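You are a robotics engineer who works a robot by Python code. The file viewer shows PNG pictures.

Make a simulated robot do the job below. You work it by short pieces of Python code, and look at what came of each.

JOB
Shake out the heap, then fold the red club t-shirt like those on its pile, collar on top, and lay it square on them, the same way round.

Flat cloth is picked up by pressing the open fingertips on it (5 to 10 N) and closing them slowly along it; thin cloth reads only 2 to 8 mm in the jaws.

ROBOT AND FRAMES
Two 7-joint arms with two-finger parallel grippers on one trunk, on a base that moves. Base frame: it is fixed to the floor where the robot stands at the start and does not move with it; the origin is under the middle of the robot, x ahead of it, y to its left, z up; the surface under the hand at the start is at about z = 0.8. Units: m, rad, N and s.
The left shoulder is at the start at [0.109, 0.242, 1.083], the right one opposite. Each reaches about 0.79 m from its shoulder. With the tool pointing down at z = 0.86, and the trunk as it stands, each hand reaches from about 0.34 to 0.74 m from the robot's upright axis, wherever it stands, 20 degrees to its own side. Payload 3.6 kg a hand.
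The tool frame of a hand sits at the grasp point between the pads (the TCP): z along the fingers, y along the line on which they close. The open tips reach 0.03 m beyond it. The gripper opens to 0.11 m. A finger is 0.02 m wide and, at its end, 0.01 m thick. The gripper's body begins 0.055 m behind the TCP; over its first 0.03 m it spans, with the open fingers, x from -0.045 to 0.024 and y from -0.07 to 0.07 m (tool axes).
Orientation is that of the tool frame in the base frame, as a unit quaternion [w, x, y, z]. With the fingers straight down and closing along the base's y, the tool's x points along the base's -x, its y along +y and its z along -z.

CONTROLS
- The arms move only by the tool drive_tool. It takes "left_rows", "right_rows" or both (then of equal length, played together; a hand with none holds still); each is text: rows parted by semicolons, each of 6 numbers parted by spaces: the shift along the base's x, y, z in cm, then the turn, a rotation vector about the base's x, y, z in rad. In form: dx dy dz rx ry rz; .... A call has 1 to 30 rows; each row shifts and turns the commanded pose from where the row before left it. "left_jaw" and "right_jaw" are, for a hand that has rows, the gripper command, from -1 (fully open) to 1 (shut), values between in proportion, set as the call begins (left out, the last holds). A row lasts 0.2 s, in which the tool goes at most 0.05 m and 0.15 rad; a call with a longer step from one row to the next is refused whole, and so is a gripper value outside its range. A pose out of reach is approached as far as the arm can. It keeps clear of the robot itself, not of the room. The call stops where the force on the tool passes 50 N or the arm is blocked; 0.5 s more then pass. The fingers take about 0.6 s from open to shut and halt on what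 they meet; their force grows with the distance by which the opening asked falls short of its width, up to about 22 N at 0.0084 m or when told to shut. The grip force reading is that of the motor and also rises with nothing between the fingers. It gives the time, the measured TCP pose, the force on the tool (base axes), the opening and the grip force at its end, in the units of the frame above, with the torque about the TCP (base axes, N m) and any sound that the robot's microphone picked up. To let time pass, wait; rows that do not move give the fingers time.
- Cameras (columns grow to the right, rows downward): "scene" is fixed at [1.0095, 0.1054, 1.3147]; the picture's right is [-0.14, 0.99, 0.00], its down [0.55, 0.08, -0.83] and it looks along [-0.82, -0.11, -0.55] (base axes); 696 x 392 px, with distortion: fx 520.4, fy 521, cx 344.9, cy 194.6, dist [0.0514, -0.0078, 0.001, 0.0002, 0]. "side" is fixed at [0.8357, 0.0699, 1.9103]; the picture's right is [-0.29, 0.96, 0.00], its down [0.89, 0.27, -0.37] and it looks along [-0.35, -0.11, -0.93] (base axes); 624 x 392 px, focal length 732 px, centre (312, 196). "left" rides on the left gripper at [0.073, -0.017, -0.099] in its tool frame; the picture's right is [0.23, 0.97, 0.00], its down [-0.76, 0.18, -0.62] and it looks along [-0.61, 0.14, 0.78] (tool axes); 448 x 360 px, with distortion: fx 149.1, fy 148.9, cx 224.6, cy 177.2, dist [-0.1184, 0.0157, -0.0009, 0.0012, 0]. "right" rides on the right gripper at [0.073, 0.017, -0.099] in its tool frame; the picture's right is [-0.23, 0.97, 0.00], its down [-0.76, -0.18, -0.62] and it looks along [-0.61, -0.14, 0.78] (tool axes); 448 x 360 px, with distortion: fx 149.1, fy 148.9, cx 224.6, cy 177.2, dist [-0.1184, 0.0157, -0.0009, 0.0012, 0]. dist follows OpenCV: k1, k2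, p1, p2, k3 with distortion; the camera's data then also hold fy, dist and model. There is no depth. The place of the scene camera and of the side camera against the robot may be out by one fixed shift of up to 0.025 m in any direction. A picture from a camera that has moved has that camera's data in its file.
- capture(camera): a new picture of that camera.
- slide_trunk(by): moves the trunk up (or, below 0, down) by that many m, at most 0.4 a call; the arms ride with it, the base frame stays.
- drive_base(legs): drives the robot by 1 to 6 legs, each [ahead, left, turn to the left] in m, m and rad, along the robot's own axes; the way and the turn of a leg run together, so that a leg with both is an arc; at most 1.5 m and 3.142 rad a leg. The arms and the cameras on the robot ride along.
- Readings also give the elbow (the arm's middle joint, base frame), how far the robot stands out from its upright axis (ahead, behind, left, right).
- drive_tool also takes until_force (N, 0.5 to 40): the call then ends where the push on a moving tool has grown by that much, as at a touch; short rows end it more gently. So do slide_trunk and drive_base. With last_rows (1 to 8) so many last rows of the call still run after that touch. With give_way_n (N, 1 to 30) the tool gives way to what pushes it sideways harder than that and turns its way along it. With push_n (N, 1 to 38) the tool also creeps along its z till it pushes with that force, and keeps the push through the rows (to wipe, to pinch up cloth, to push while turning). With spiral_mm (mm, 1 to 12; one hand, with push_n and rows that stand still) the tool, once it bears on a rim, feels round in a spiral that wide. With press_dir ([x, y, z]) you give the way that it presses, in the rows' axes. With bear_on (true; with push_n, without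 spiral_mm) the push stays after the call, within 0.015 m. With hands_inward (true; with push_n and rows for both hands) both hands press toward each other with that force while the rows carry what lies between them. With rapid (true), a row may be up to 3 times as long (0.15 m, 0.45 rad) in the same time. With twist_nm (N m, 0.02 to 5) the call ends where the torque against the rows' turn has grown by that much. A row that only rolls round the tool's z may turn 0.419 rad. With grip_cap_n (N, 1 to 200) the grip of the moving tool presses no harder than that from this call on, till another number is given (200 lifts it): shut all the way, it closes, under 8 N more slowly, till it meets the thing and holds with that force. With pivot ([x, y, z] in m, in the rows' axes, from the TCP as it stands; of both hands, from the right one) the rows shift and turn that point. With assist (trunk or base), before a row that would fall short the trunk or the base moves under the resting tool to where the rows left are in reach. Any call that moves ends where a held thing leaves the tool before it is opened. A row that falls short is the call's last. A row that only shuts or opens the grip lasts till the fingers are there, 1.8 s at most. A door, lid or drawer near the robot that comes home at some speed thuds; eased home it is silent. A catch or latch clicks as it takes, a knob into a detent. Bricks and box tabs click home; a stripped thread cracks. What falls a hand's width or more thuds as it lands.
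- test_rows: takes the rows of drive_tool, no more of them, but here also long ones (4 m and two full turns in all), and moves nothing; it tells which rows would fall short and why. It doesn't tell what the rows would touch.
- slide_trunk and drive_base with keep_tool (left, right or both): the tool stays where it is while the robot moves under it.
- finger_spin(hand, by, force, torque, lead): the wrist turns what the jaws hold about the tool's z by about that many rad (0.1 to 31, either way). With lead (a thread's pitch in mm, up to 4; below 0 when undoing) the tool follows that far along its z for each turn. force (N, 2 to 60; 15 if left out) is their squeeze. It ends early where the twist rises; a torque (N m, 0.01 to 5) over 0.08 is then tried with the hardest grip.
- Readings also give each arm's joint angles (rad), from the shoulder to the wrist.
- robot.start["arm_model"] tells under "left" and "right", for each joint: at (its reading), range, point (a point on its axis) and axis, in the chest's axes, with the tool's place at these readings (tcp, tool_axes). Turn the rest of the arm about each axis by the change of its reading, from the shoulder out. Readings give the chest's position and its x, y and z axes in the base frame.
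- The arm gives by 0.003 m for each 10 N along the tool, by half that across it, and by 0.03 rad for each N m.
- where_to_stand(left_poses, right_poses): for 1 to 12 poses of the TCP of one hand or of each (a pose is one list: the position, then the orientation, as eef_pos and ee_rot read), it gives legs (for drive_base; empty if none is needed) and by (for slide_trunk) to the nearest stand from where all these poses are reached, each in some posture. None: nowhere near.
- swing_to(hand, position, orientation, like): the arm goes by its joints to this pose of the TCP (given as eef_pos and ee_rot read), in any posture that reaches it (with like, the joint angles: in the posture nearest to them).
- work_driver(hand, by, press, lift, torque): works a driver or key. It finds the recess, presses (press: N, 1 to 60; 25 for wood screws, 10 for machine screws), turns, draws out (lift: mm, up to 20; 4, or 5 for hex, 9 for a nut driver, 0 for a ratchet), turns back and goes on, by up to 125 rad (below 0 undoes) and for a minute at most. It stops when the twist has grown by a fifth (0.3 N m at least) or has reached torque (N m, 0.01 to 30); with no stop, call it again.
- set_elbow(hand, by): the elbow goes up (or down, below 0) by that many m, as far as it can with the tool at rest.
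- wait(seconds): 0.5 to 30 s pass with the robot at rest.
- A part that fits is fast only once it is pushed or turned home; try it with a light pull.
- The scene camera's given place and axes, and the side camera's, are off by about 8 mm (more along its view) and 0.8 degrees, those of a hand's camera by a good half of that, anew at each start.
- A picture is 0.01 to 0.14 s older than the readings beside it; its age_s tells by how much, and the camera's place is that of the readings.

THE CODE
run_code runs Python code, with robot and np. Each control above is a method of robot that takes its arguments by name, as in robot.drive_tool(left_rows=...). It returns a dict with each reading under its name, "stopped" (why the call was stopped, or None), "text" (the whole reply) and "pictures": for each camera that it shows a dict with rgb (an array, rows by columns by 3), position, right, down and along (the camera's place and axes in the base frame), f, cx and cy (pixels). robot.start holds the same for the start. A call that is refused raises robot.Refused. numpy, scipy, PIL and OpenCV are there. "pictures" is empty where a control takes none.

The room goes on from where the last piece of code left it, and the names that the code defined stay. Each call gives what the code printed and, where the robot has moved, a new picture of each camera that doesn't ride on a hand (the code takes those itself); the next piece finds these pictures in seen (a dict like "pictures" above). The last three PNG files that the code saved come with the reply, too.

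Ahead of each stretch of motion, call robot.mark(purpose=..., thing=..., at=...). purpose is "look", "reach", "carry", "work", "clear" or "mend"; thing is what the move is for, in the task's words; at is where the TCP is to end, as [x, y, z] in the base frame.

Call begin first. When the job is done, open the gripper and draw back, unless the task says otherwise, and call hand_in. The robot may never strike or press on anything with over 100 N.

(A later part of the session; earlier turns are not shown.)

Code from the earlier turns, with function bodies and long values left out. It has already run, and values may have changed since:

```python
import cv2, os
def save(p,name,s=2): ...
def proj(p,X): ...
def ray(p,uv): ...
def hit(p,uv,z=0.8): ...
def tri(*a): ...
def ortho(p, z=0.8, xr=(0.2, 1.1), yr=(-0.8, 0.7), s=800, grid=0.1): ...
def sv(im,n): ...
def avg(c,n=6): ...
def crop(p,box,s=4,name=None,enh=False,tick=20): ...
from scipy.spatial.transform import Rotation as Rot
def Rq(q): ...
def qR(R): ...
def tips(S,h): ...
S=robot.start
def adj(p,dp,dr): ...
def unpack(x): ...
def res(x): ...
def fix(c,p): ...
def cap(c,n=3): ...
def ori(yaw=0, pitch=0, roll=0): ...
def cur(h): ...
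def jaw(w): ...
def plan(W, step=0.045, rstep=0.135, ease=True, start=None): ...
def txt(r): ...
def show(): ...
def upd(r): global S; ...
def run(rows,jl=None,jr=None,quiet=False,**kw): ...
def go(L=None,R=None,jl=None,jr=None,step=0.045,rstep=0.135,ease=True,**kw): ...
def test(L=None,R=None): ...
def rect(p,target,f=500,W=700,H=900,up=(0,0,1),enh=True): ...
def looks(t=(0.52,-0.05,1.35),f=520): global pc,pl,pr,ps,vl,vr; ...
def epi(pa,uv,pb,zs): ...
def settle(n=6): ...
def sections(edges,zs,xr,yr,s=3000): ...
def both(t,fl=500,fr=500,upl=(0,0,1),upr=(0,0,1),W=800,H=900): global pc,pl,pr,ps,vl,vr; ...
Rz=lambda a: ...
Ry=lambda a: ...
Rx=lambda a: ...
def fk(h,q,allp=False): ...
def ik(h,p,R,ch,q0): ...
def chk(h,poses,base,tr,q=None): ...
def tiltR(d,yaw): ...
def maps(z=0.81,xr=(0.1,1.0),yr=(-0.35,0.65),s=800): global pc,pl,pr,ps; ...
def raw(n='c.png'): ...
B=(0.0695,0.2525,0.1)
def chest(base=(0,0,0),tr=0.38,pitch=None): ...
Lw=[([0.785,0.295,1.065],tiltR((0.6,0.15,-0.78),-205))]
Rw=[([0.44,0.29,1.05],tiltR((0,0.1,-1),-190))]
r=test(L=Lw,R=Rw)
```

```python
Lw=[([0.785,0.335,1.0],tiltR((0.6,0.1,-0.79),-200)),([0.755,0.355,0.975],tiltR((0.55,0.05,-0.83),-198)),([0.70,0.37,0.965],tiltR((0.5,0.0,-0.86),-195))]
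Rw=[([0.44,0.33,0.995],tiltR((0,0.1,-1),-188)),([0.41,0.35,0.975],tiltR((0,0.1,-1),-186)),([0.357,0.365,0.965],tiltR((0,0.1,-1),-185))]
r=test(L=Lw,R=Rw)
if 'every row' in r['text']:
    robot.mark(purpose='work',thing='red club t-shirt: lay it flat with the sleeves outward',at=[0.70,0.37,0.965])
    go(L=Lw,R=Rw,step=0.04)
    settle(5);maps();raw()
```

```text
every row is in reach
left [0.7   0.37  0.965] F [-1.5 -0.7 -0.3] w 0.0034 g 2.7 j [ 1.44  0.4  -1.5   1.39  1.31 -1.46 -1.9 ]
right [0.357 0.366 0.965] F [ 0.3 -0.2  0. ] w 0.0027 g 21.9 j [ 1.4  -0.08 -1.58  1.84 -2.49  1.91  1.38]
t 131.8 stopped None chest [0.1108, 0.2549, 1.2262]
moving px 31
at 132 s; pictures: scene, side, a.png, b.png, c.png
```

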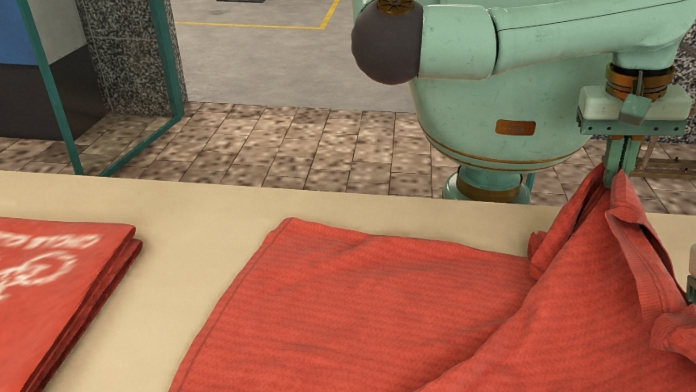

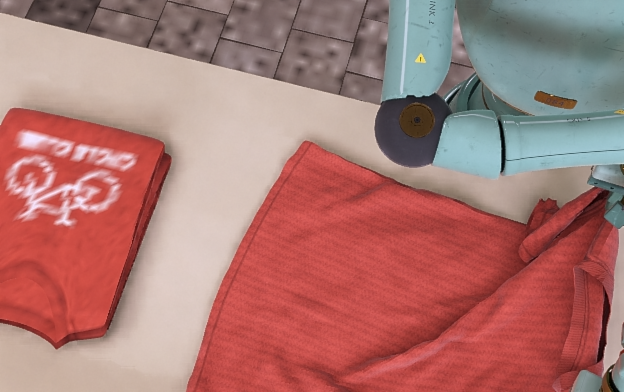

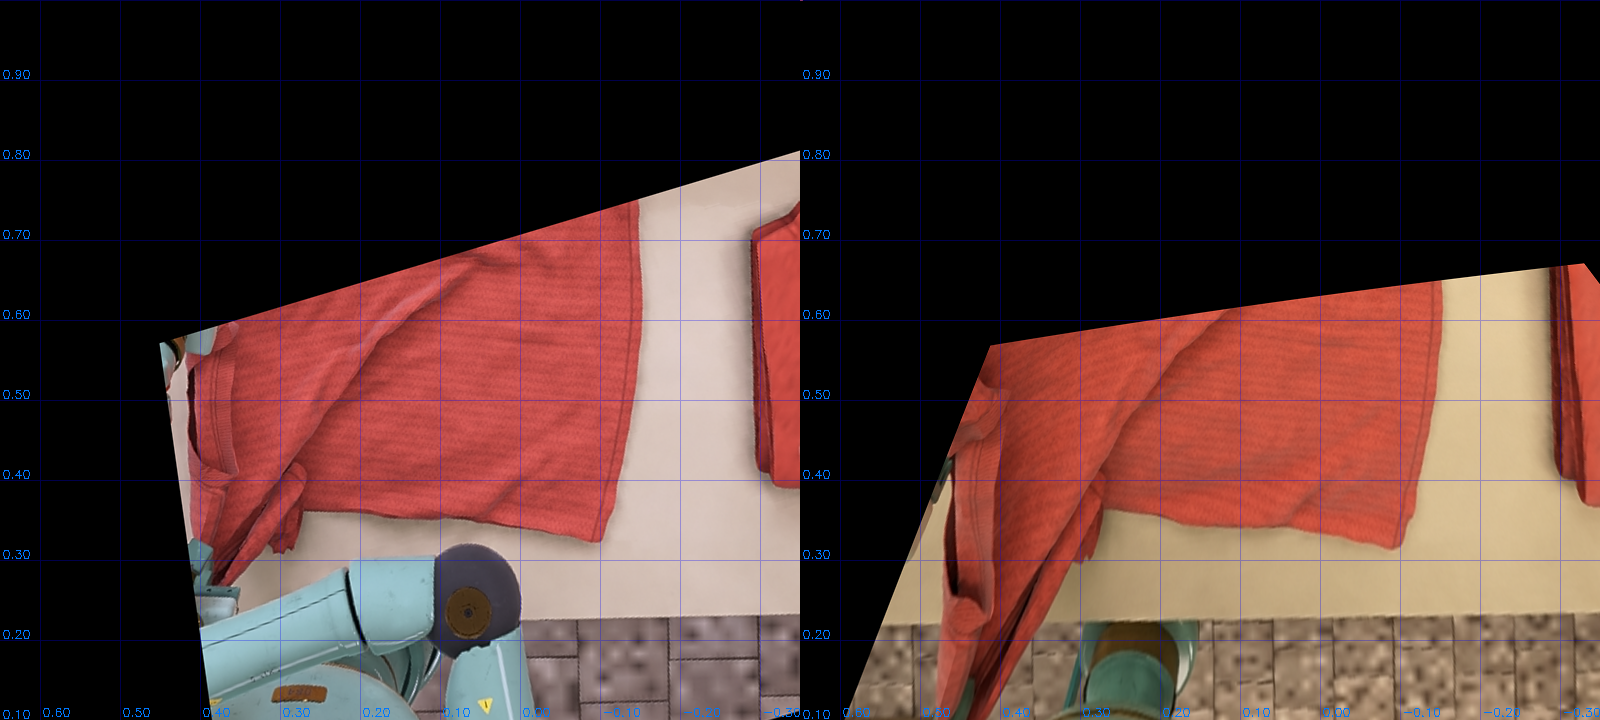

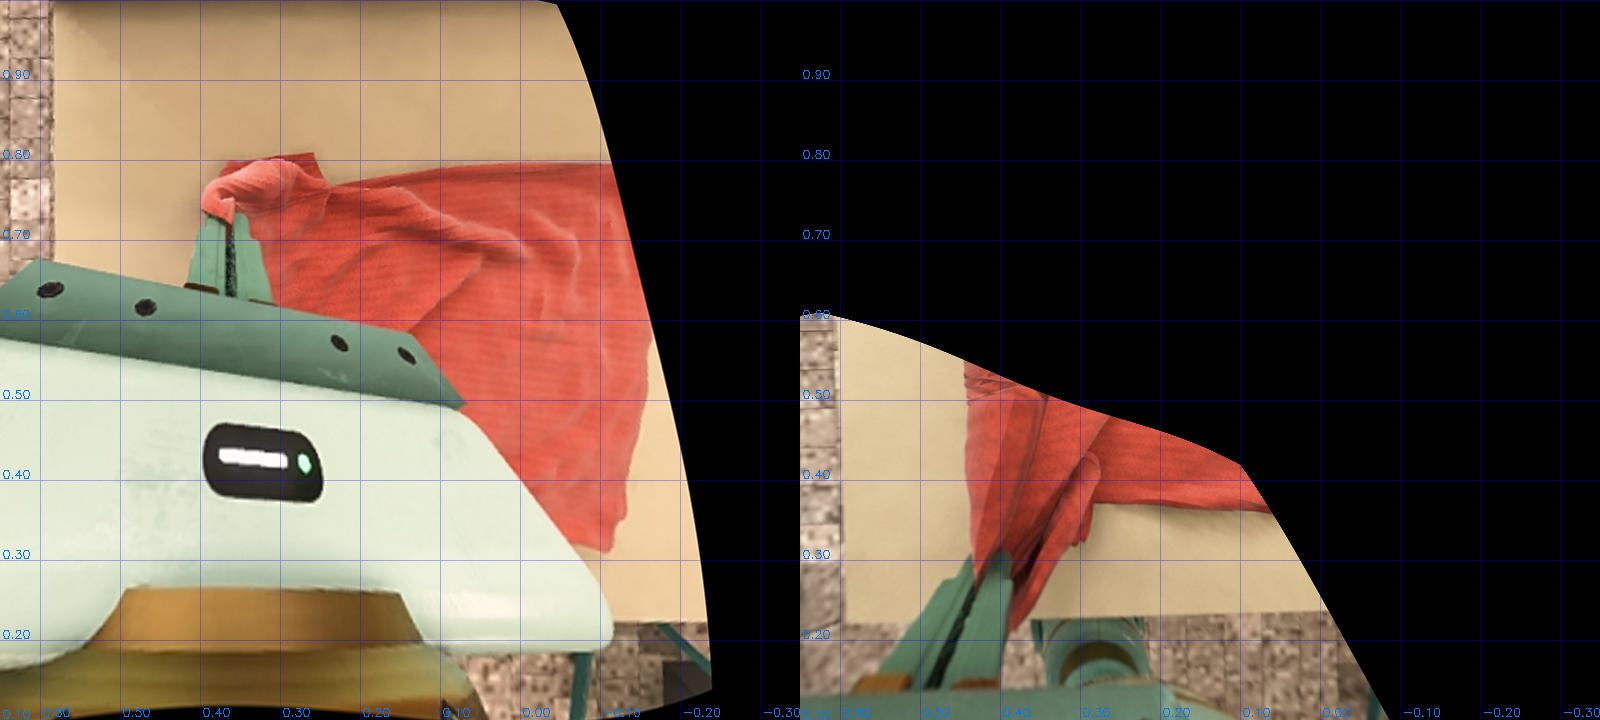

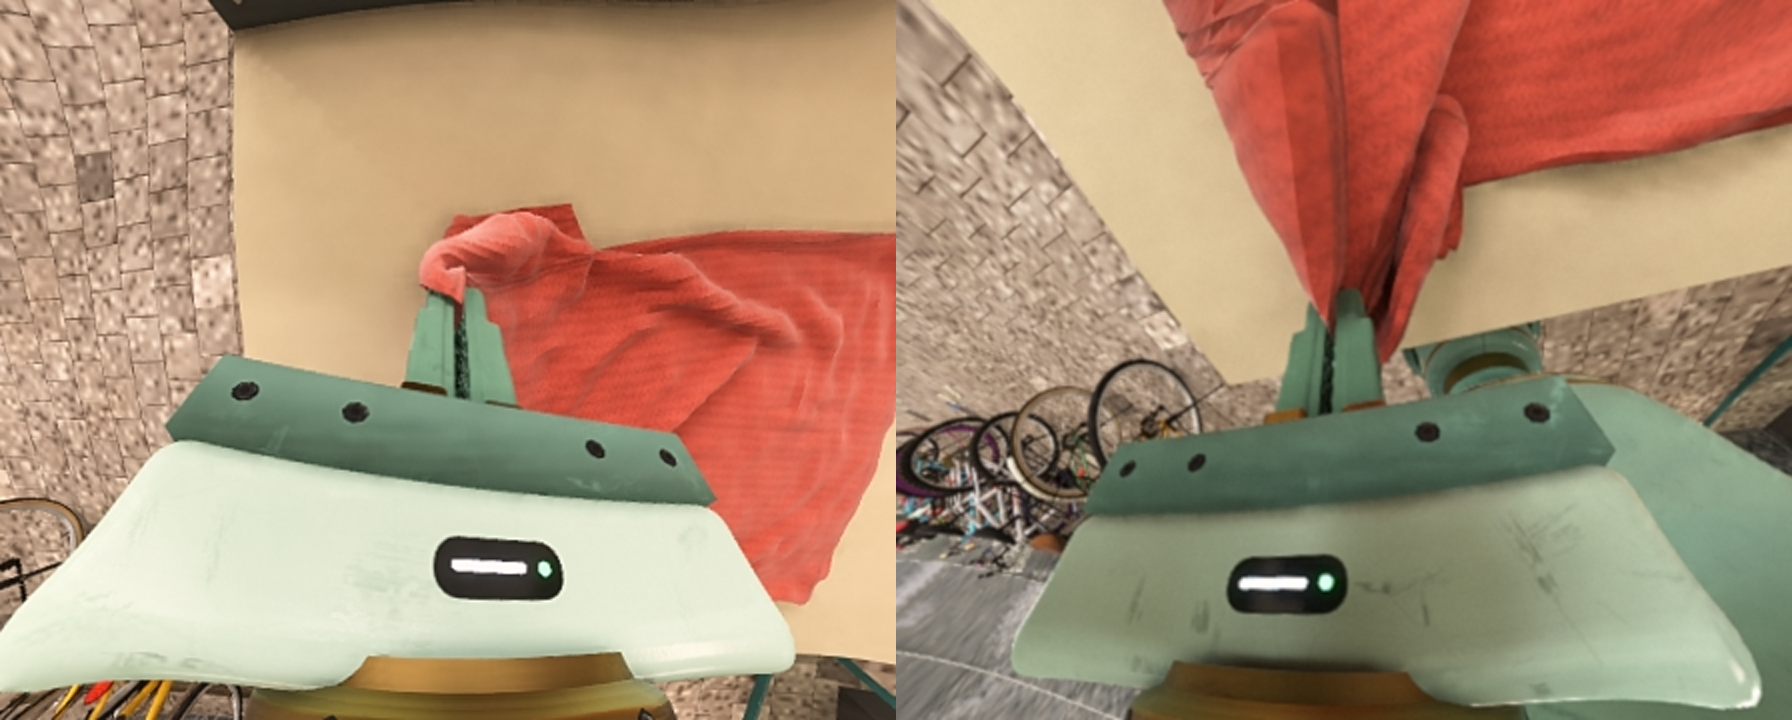

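```python
Lw=[([0.722,0.44,0.93],tiltR((0.48,-0.15,-0.86),-188)),([0.72,0.495,0.88],tiltR((0.45,-0.3,-0.84),-183)),([0.716,0.527,0.85],tiltR((0.42,-0.38,-0.82),-180))]
Rw=[([0.38,0.43,0.93],tiltR((0,0.2,-1),-183)),([0.38,0.478,0.88],tiltR((0,0.33,-0.94),-180)),([0.38,0.503,0.85],tiltR((0,0.38,-0.92),-180))]
r=test(L=Lw,R=Rw)
if 'every row' in r['text']:
    robot.mark(purpose='work',thing='red club t-shirt: lay it flat and pull it taut',at=[0.716,0.527,0.85])
    go(L=Lw,R=Rw,step=0.035)
    settle(5);maps();raw()
```

```text
every row is in reach
left [0.716 0.526 0.851] F [-1.1 -1.4 -0.2] w 0.0034 g 2.8 j [ 1.12  0.61 -1.21  0.95  1.78 -0.93 -2.77]
right [0.38  0.503 0.85 ] F [-0.2 -0.8  0.5] w 0.0027 g 22.1 j [ 1.08 -0.33 -1.64  1.23 -2.55  1.32  1.24]
t 134.1 stopped None chest [0.1106, 0.2548, 1.2261]
moving px 0
at 134 s; pictures: scene, side, a.png, b.png, c.png
```

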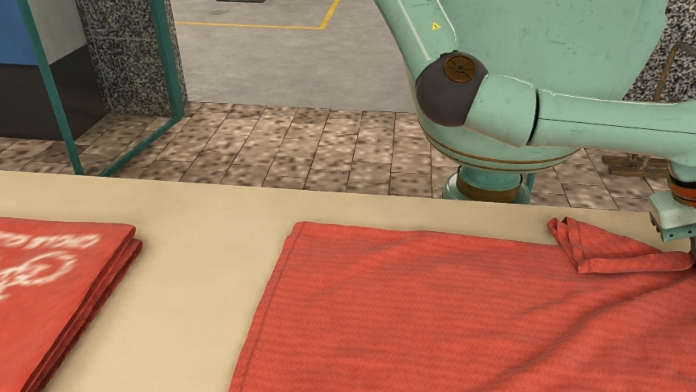

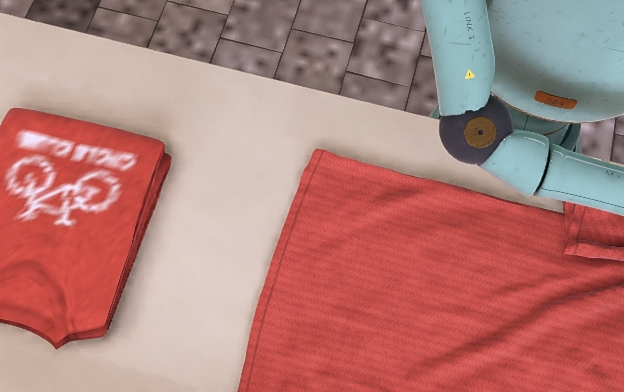

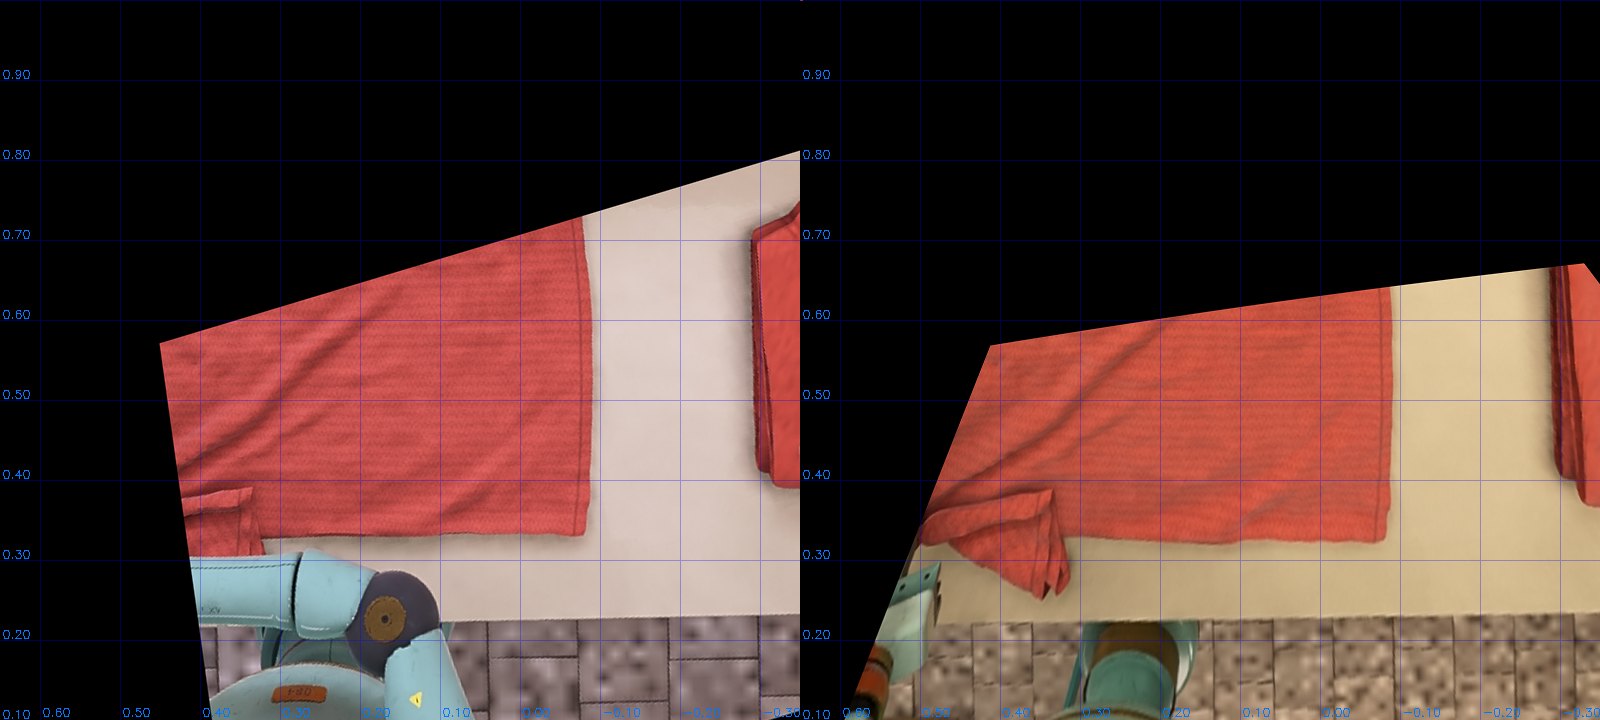

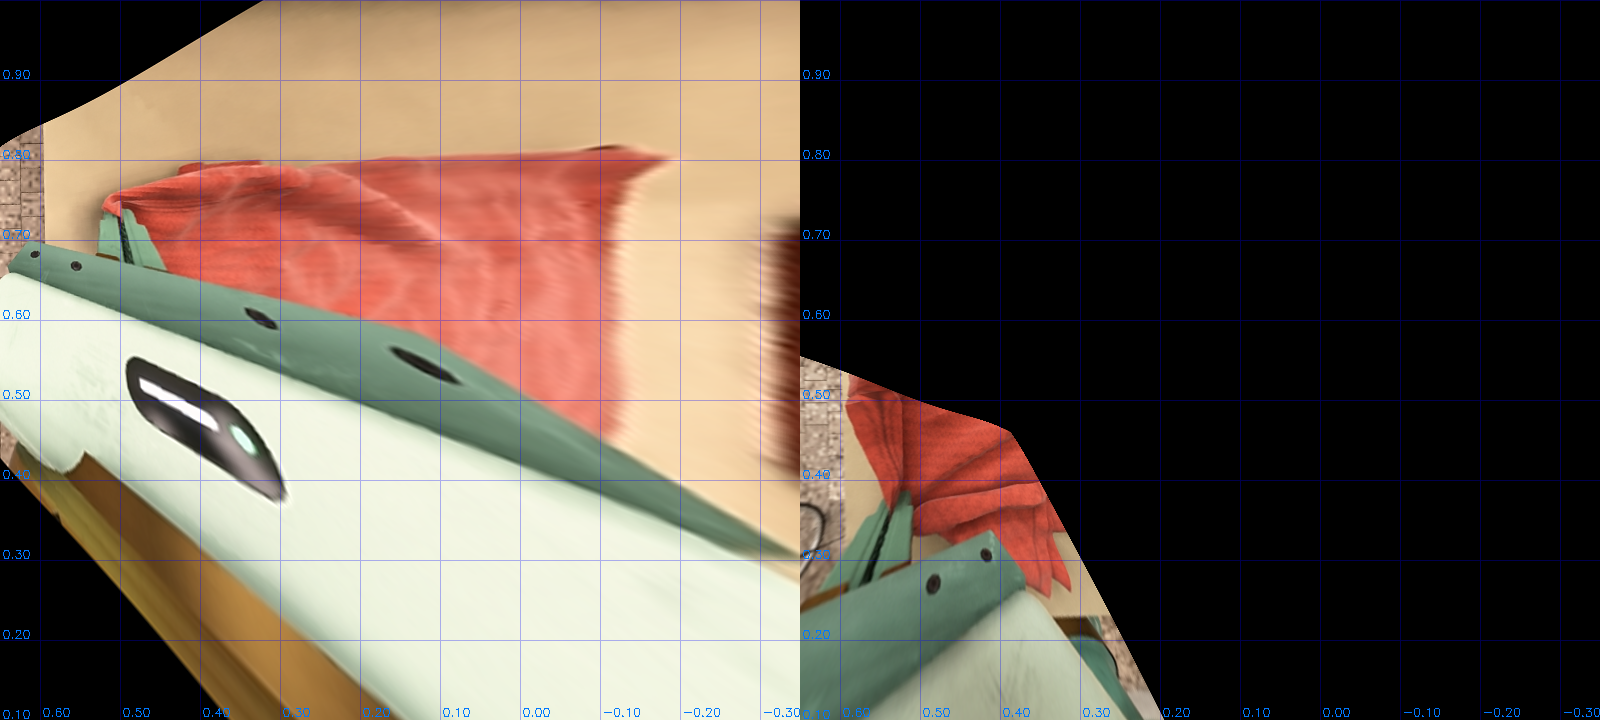

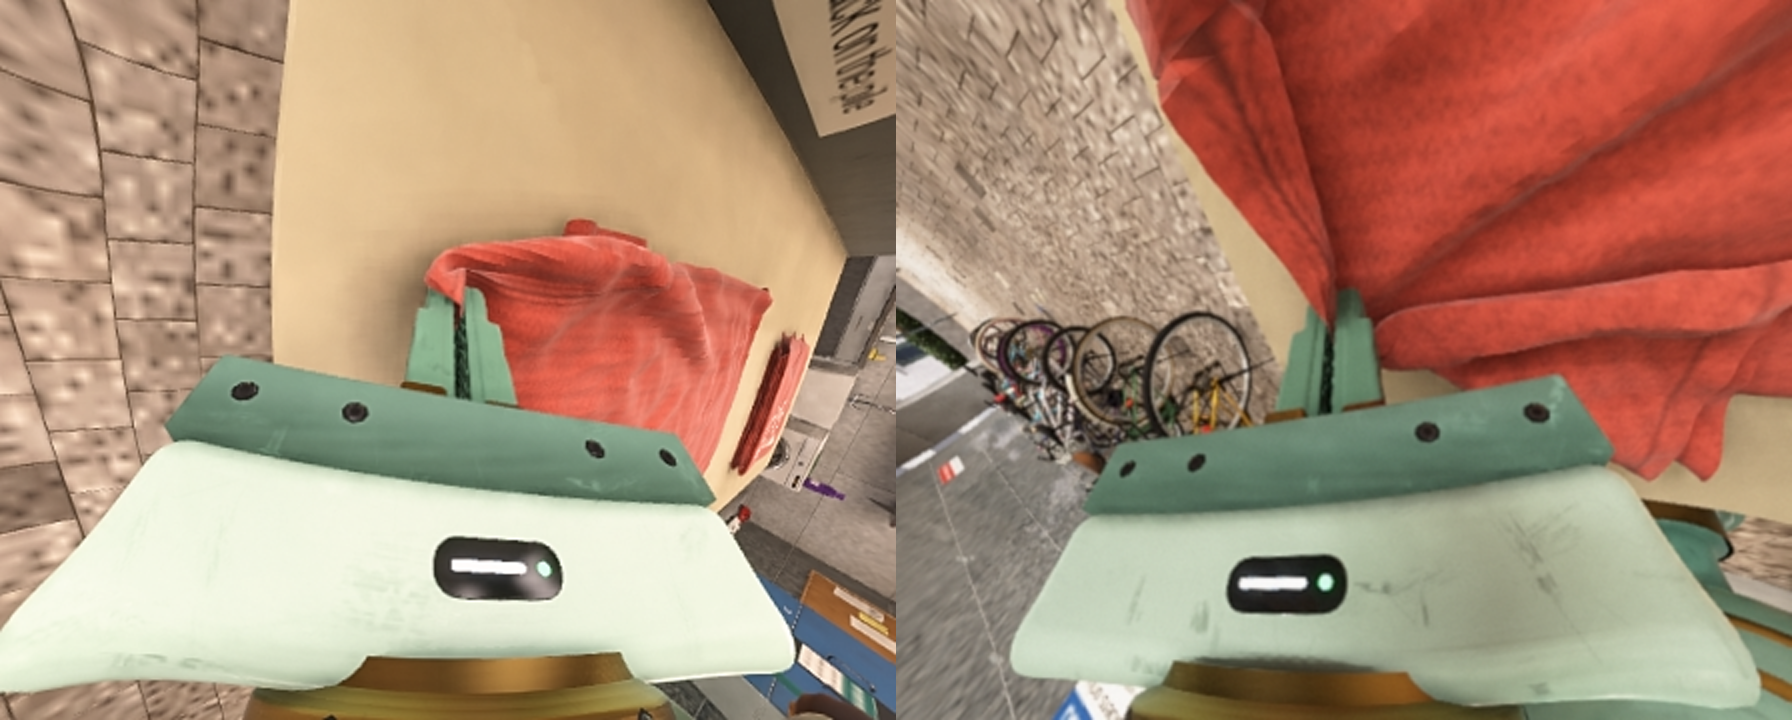

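```python
robot.mark(purpose='clear',thing='red club t-shirt, shoulders',at=[0.71,0.535,0.90])
TF=lambda a,yaw=-180:Ry(a)*ori(yaw)
Lw=[([0.708,0.535,0.895],None),([0.71,0.50,0.98],tiltR((0.46,-0.15,-0.87),-180)),([0.715,0.47,1.02],TF(30))]
Rw=[([0.38,0.497,0.895],None),([0.48,0.33,1.0],TF(10)),([0.69,0.06,1.02],TF(30))]
r=test(L=Lw,R=Rw)
if 'every row' in r['text']:
    rows=plan({'left':Lw,'right':Rw})
    rows={h:np.vstack([np.zeros((2,6)),v]) for h,v in rows.items()}
    run(rows,jl=jaw(0.035),jr=jaw(0.035))
    robot.mark(purpose='reach',thing='red club t-shirt, far sleeve and far hem corner',at=[0.765,0.38,1.02])
    r=upd(robot.drive_base(legs=[[0.05,-0.09,0]]));show();print(r['robot x, y, heading'],r['stands out'])
    maps();raw()
```

```text
every row is in reach
left [0.716 0.471 1.02 ] F [-1.1 -0.6 -0.2] w 0.0354 g 0.0 j [ 1.51  0.62 -1.42  1.42  1.46 -1.47 -1.87]
right [0.69 0.06 1.02] F [0.  0.1 0. ] w 0.0347 g 0.1 j [ 1.64  0.64 -1.64  1.56 -2.45  1.41  0.63]
t 138.5 stopped None chest [0.1104, 0.2546, 1.2272]
left [0.765 0.381 1.02 ] F [-1.  -0.9  0. ] w 0.0354 g 0.0 j [ 1.51  0.62 -1.42  1.42  1.46 -1.47 -1.87]
right [ 0.74 -0.03  1.02] F [ 0.  -0.2  0.1] w 0.0347 g 0.0 j [ 1.64  0.64 -1.64  1.55 -2.45  1.41  0.63]
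t 140.4 stopped None chest [0.1599, 0.165, 1.2273]
[0.1178, 0.1639, 0.005] [0.68, 0.29, 0.47, 0.47]
at 140 s; pictures: scene, side, a.png, b.png, c.png
```

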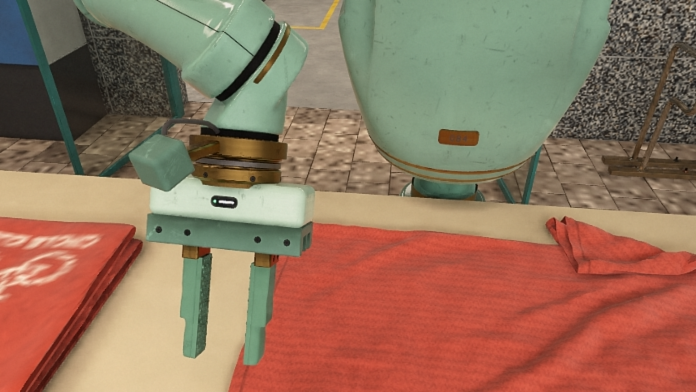

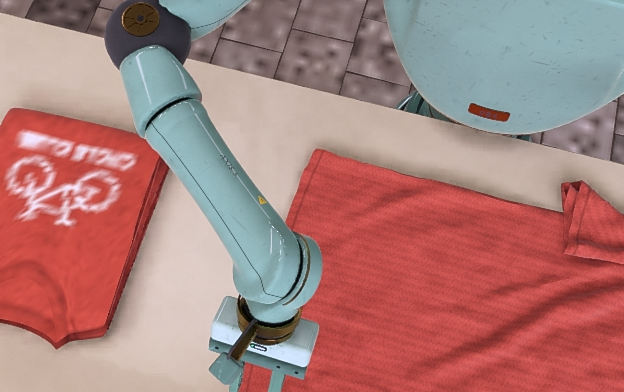

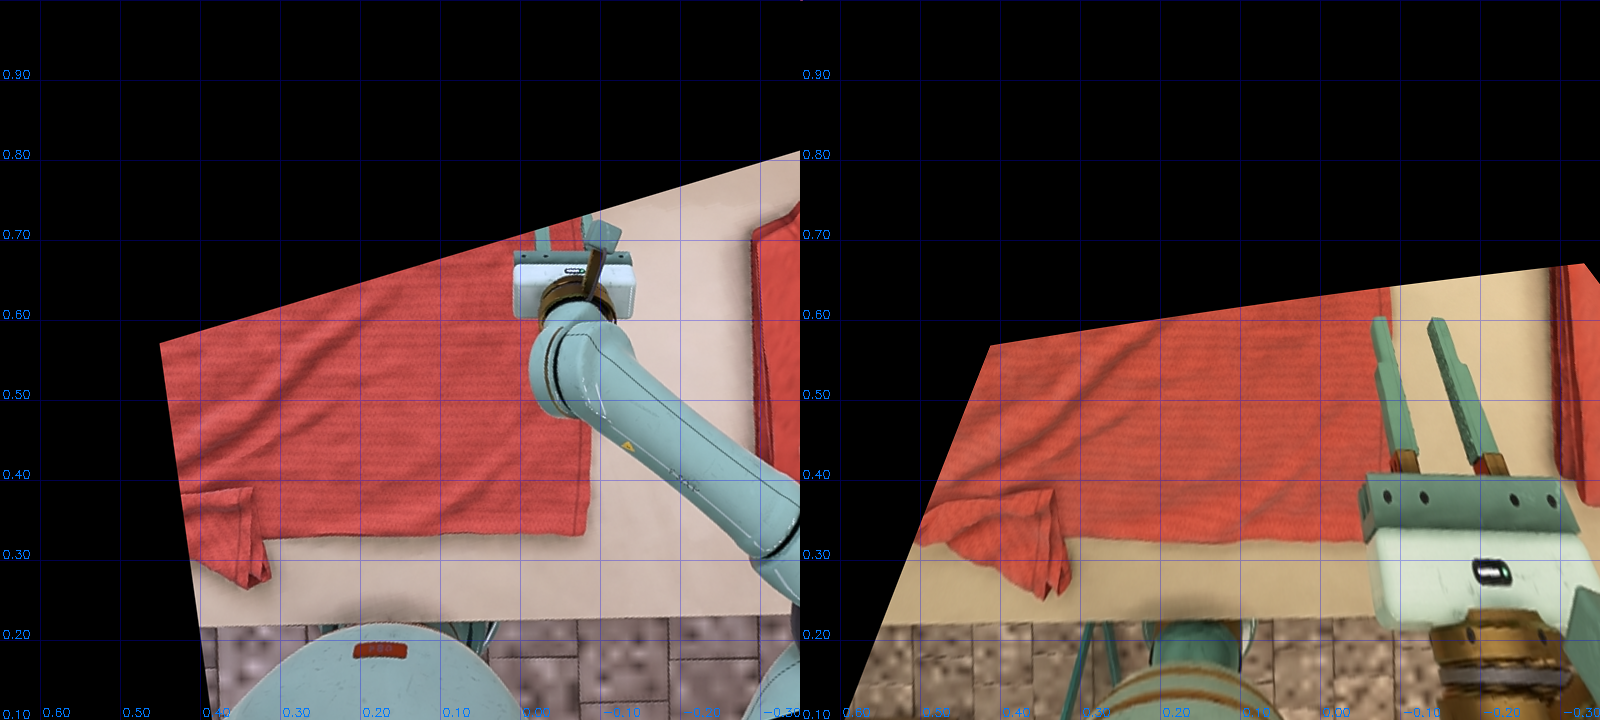

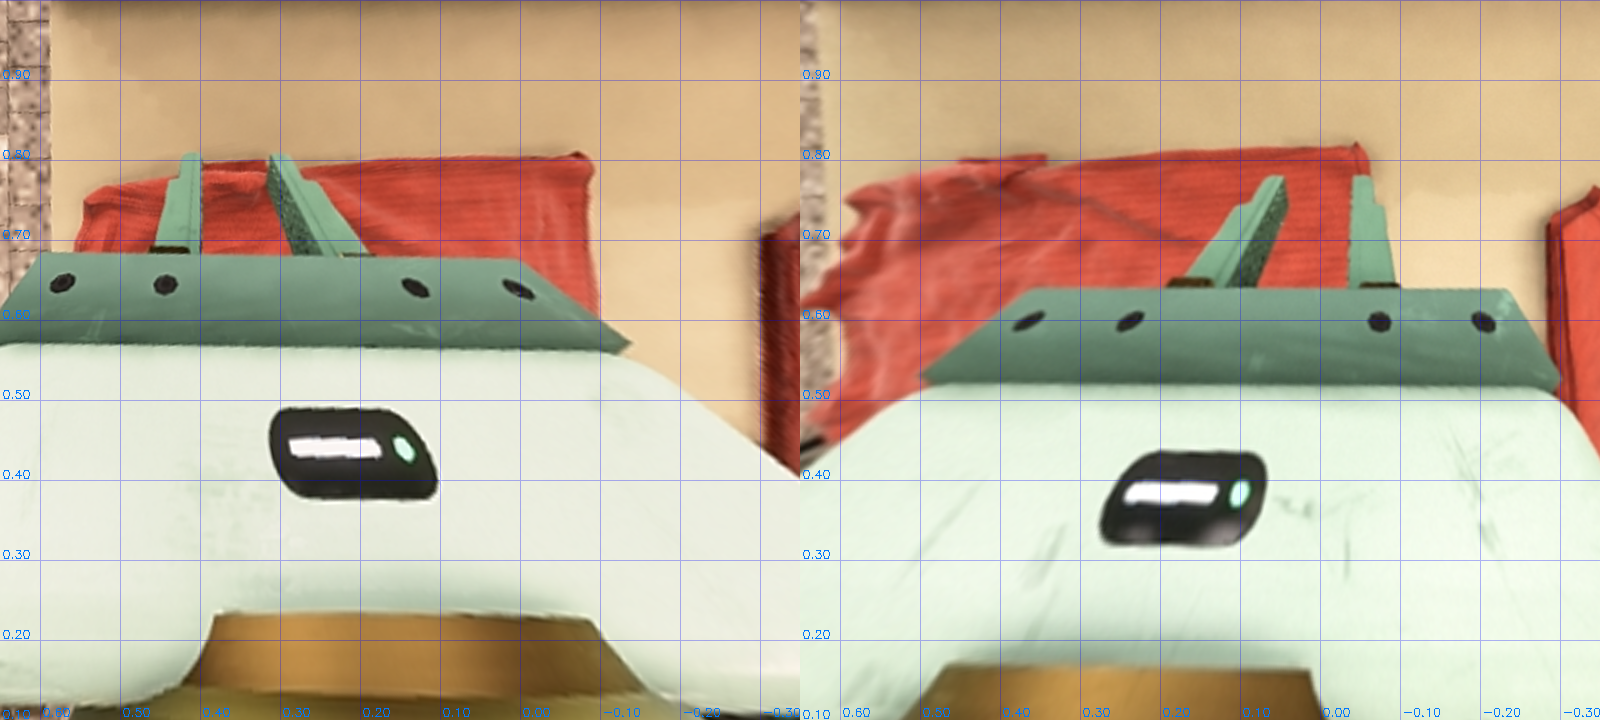

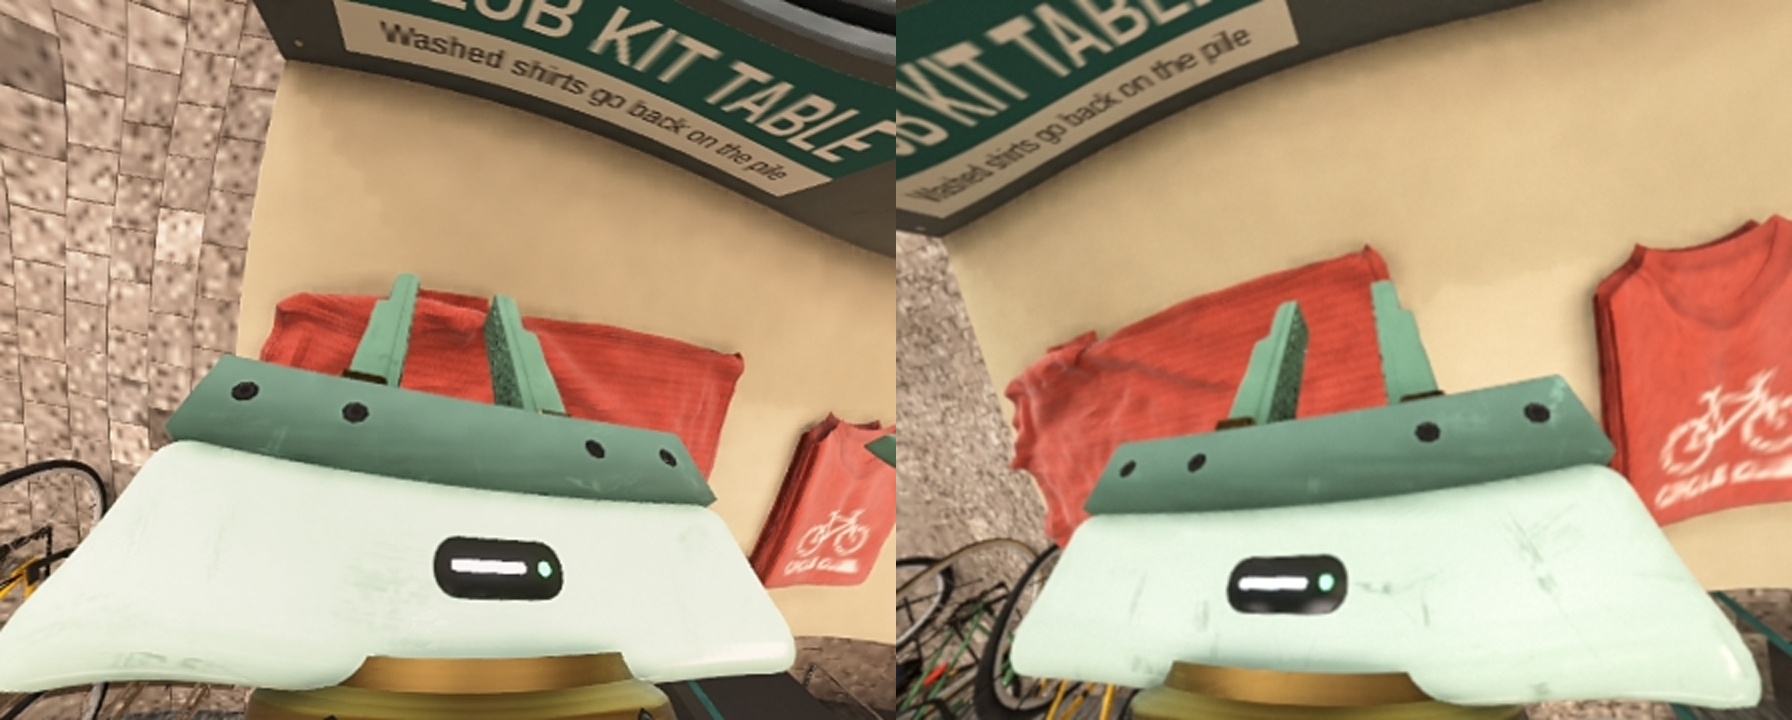

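```python
pl=cap('left',8);pr=cap('right',8)
a=rect(pl,(0.77,0.40,0.82),900,1100,600,up=(1,0,0));b=rect(pr,(0.77,0.40,0.82),1600,1100,600,up=(0,0,1))
sv(np.vstack([a['rgb'],b['rgb']]),'a.png')
c=rect(pr,(0.78,-0.04,0.815),1000,600,600,up=(1,0,0));d=rect(pl,(0.78,-0.04,0.815),1600,600,600,up=(0,0,1))
sv(np.hstack([c['rgb'],d['rgb']]),'b.png')
print(tri((pl,(368.5,176)),(pr,(235.5,123))))
```

```text
(array([ 0.81284241, -0.04563267,  0.82767898]), [0.004102932523178478, 0.0041029325231784165])
at 140 s; pictures: a.png, b.png
```

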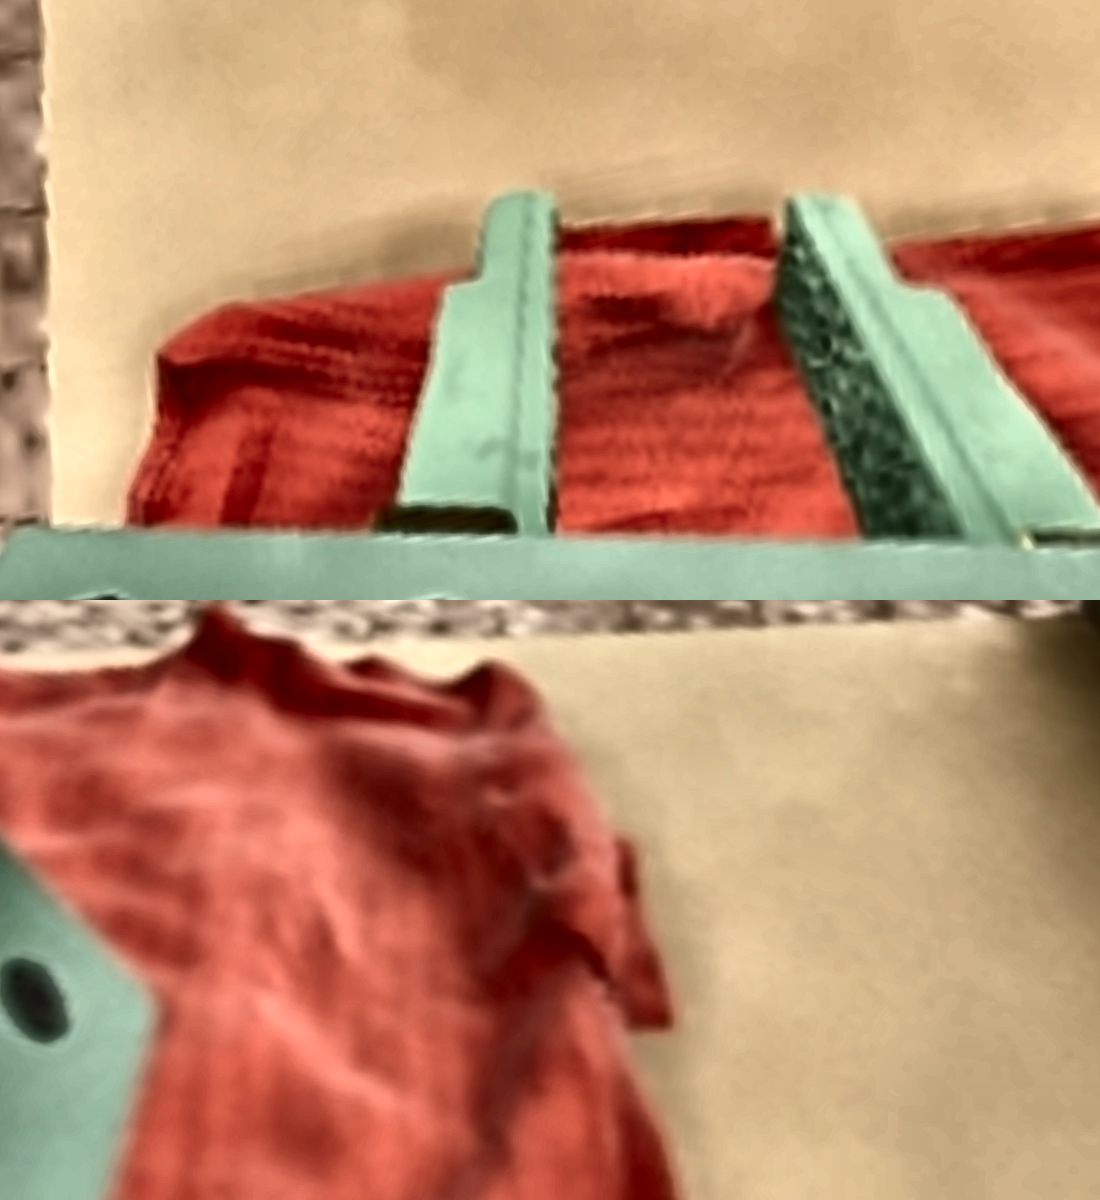

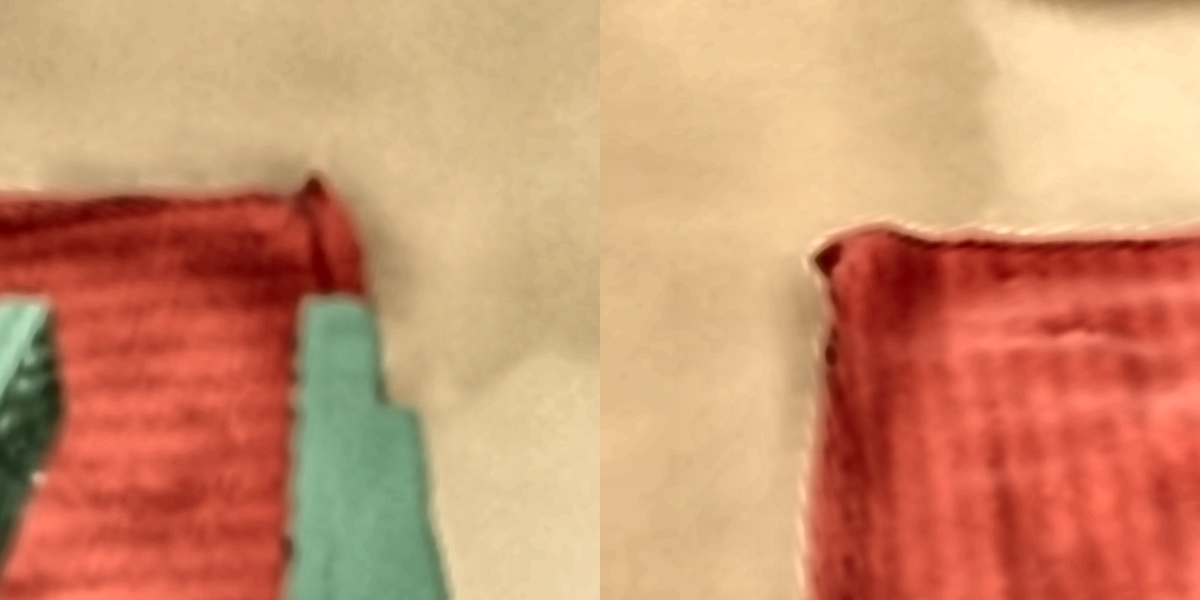

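```python
Lw=[([0.788,0.395,0.875],TF(20))];Rw=[([0.783,-0.05,0.875],TF(22))]
r=test(L=Lw+[([0.79,0.395,0.835],None)],R=Rw+[([0.785,-0.05,0.835],None)])
```

```text
every row is in reach
at 140 s; pictures: scene, side
```

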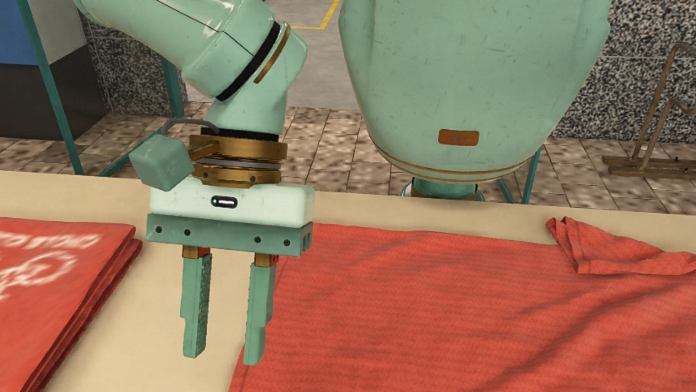

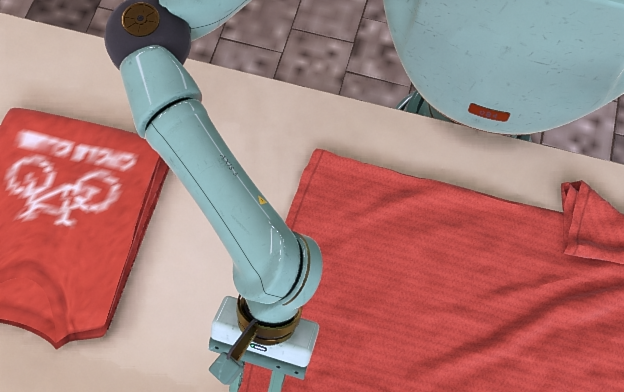

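```python
robot.mark(purpose='reach',thing='red club t-shirt, far cuff and far hem corner',at=[0.79,0.395,0.838])
go(L=Lw,R=Rw,jl=jaw(0.055),jr=jaw(0.05))
def close_maps(z=0.812,half=0.09,s=4000,n='a.png'):
    global pl,pr
    pl=cap('left',4);pr=cap('right',4);ims=[]
    for h,p in(('left',pl),('right',pr)):
        c,R=cur(h);xr=(round(c[0]-half,2),round(c[0]-half,2)+2*half);yr=(round(c[1]-half,2),round(c[1]-half,2)+2*half)
        im=ortho(p,z,xr,yr,s,0.02)
        w=S[h+'_grip_width']/2
        for sg in(-1,1):
            q=np.array([c+R.apply([a,sg*(w+b),0.03]) for a,b in((-.01,0),(.01,0),(.01,.01),(-.01,.01))])
            cv2.polylines(im,[np.c_[(yr[1]-q[:,1])*s,(xr[1]-q[:,0])*s].astype(np.int32)],True,(255,255,0),1)
        ims.append(im[:int(2*half*s)-1,:int(2*half*s)-1])
    sv(np.hstack(ims),n)
close_maps();raw()
```

```text
left [0.788 0.395 0.876] F [-0.9 -0.4 -0.1] w 0.0554 g 0.1 j [ 1.32  0.38 -1.4   0.86  1.46 -1.25 -2.25]
right [ 0.783 -0.051  0.875] F [-0.2 -0.1  0. ] w 0.0498 g 0.0 j [ 1.38  0.42 -1.6   0.96 -2.28  1.14  0.37]
t 142.5 stopped None chest [0.1602, 0.1646, 1.2273]
at 143 s; pictures: scene, side, a.png, c.png
```

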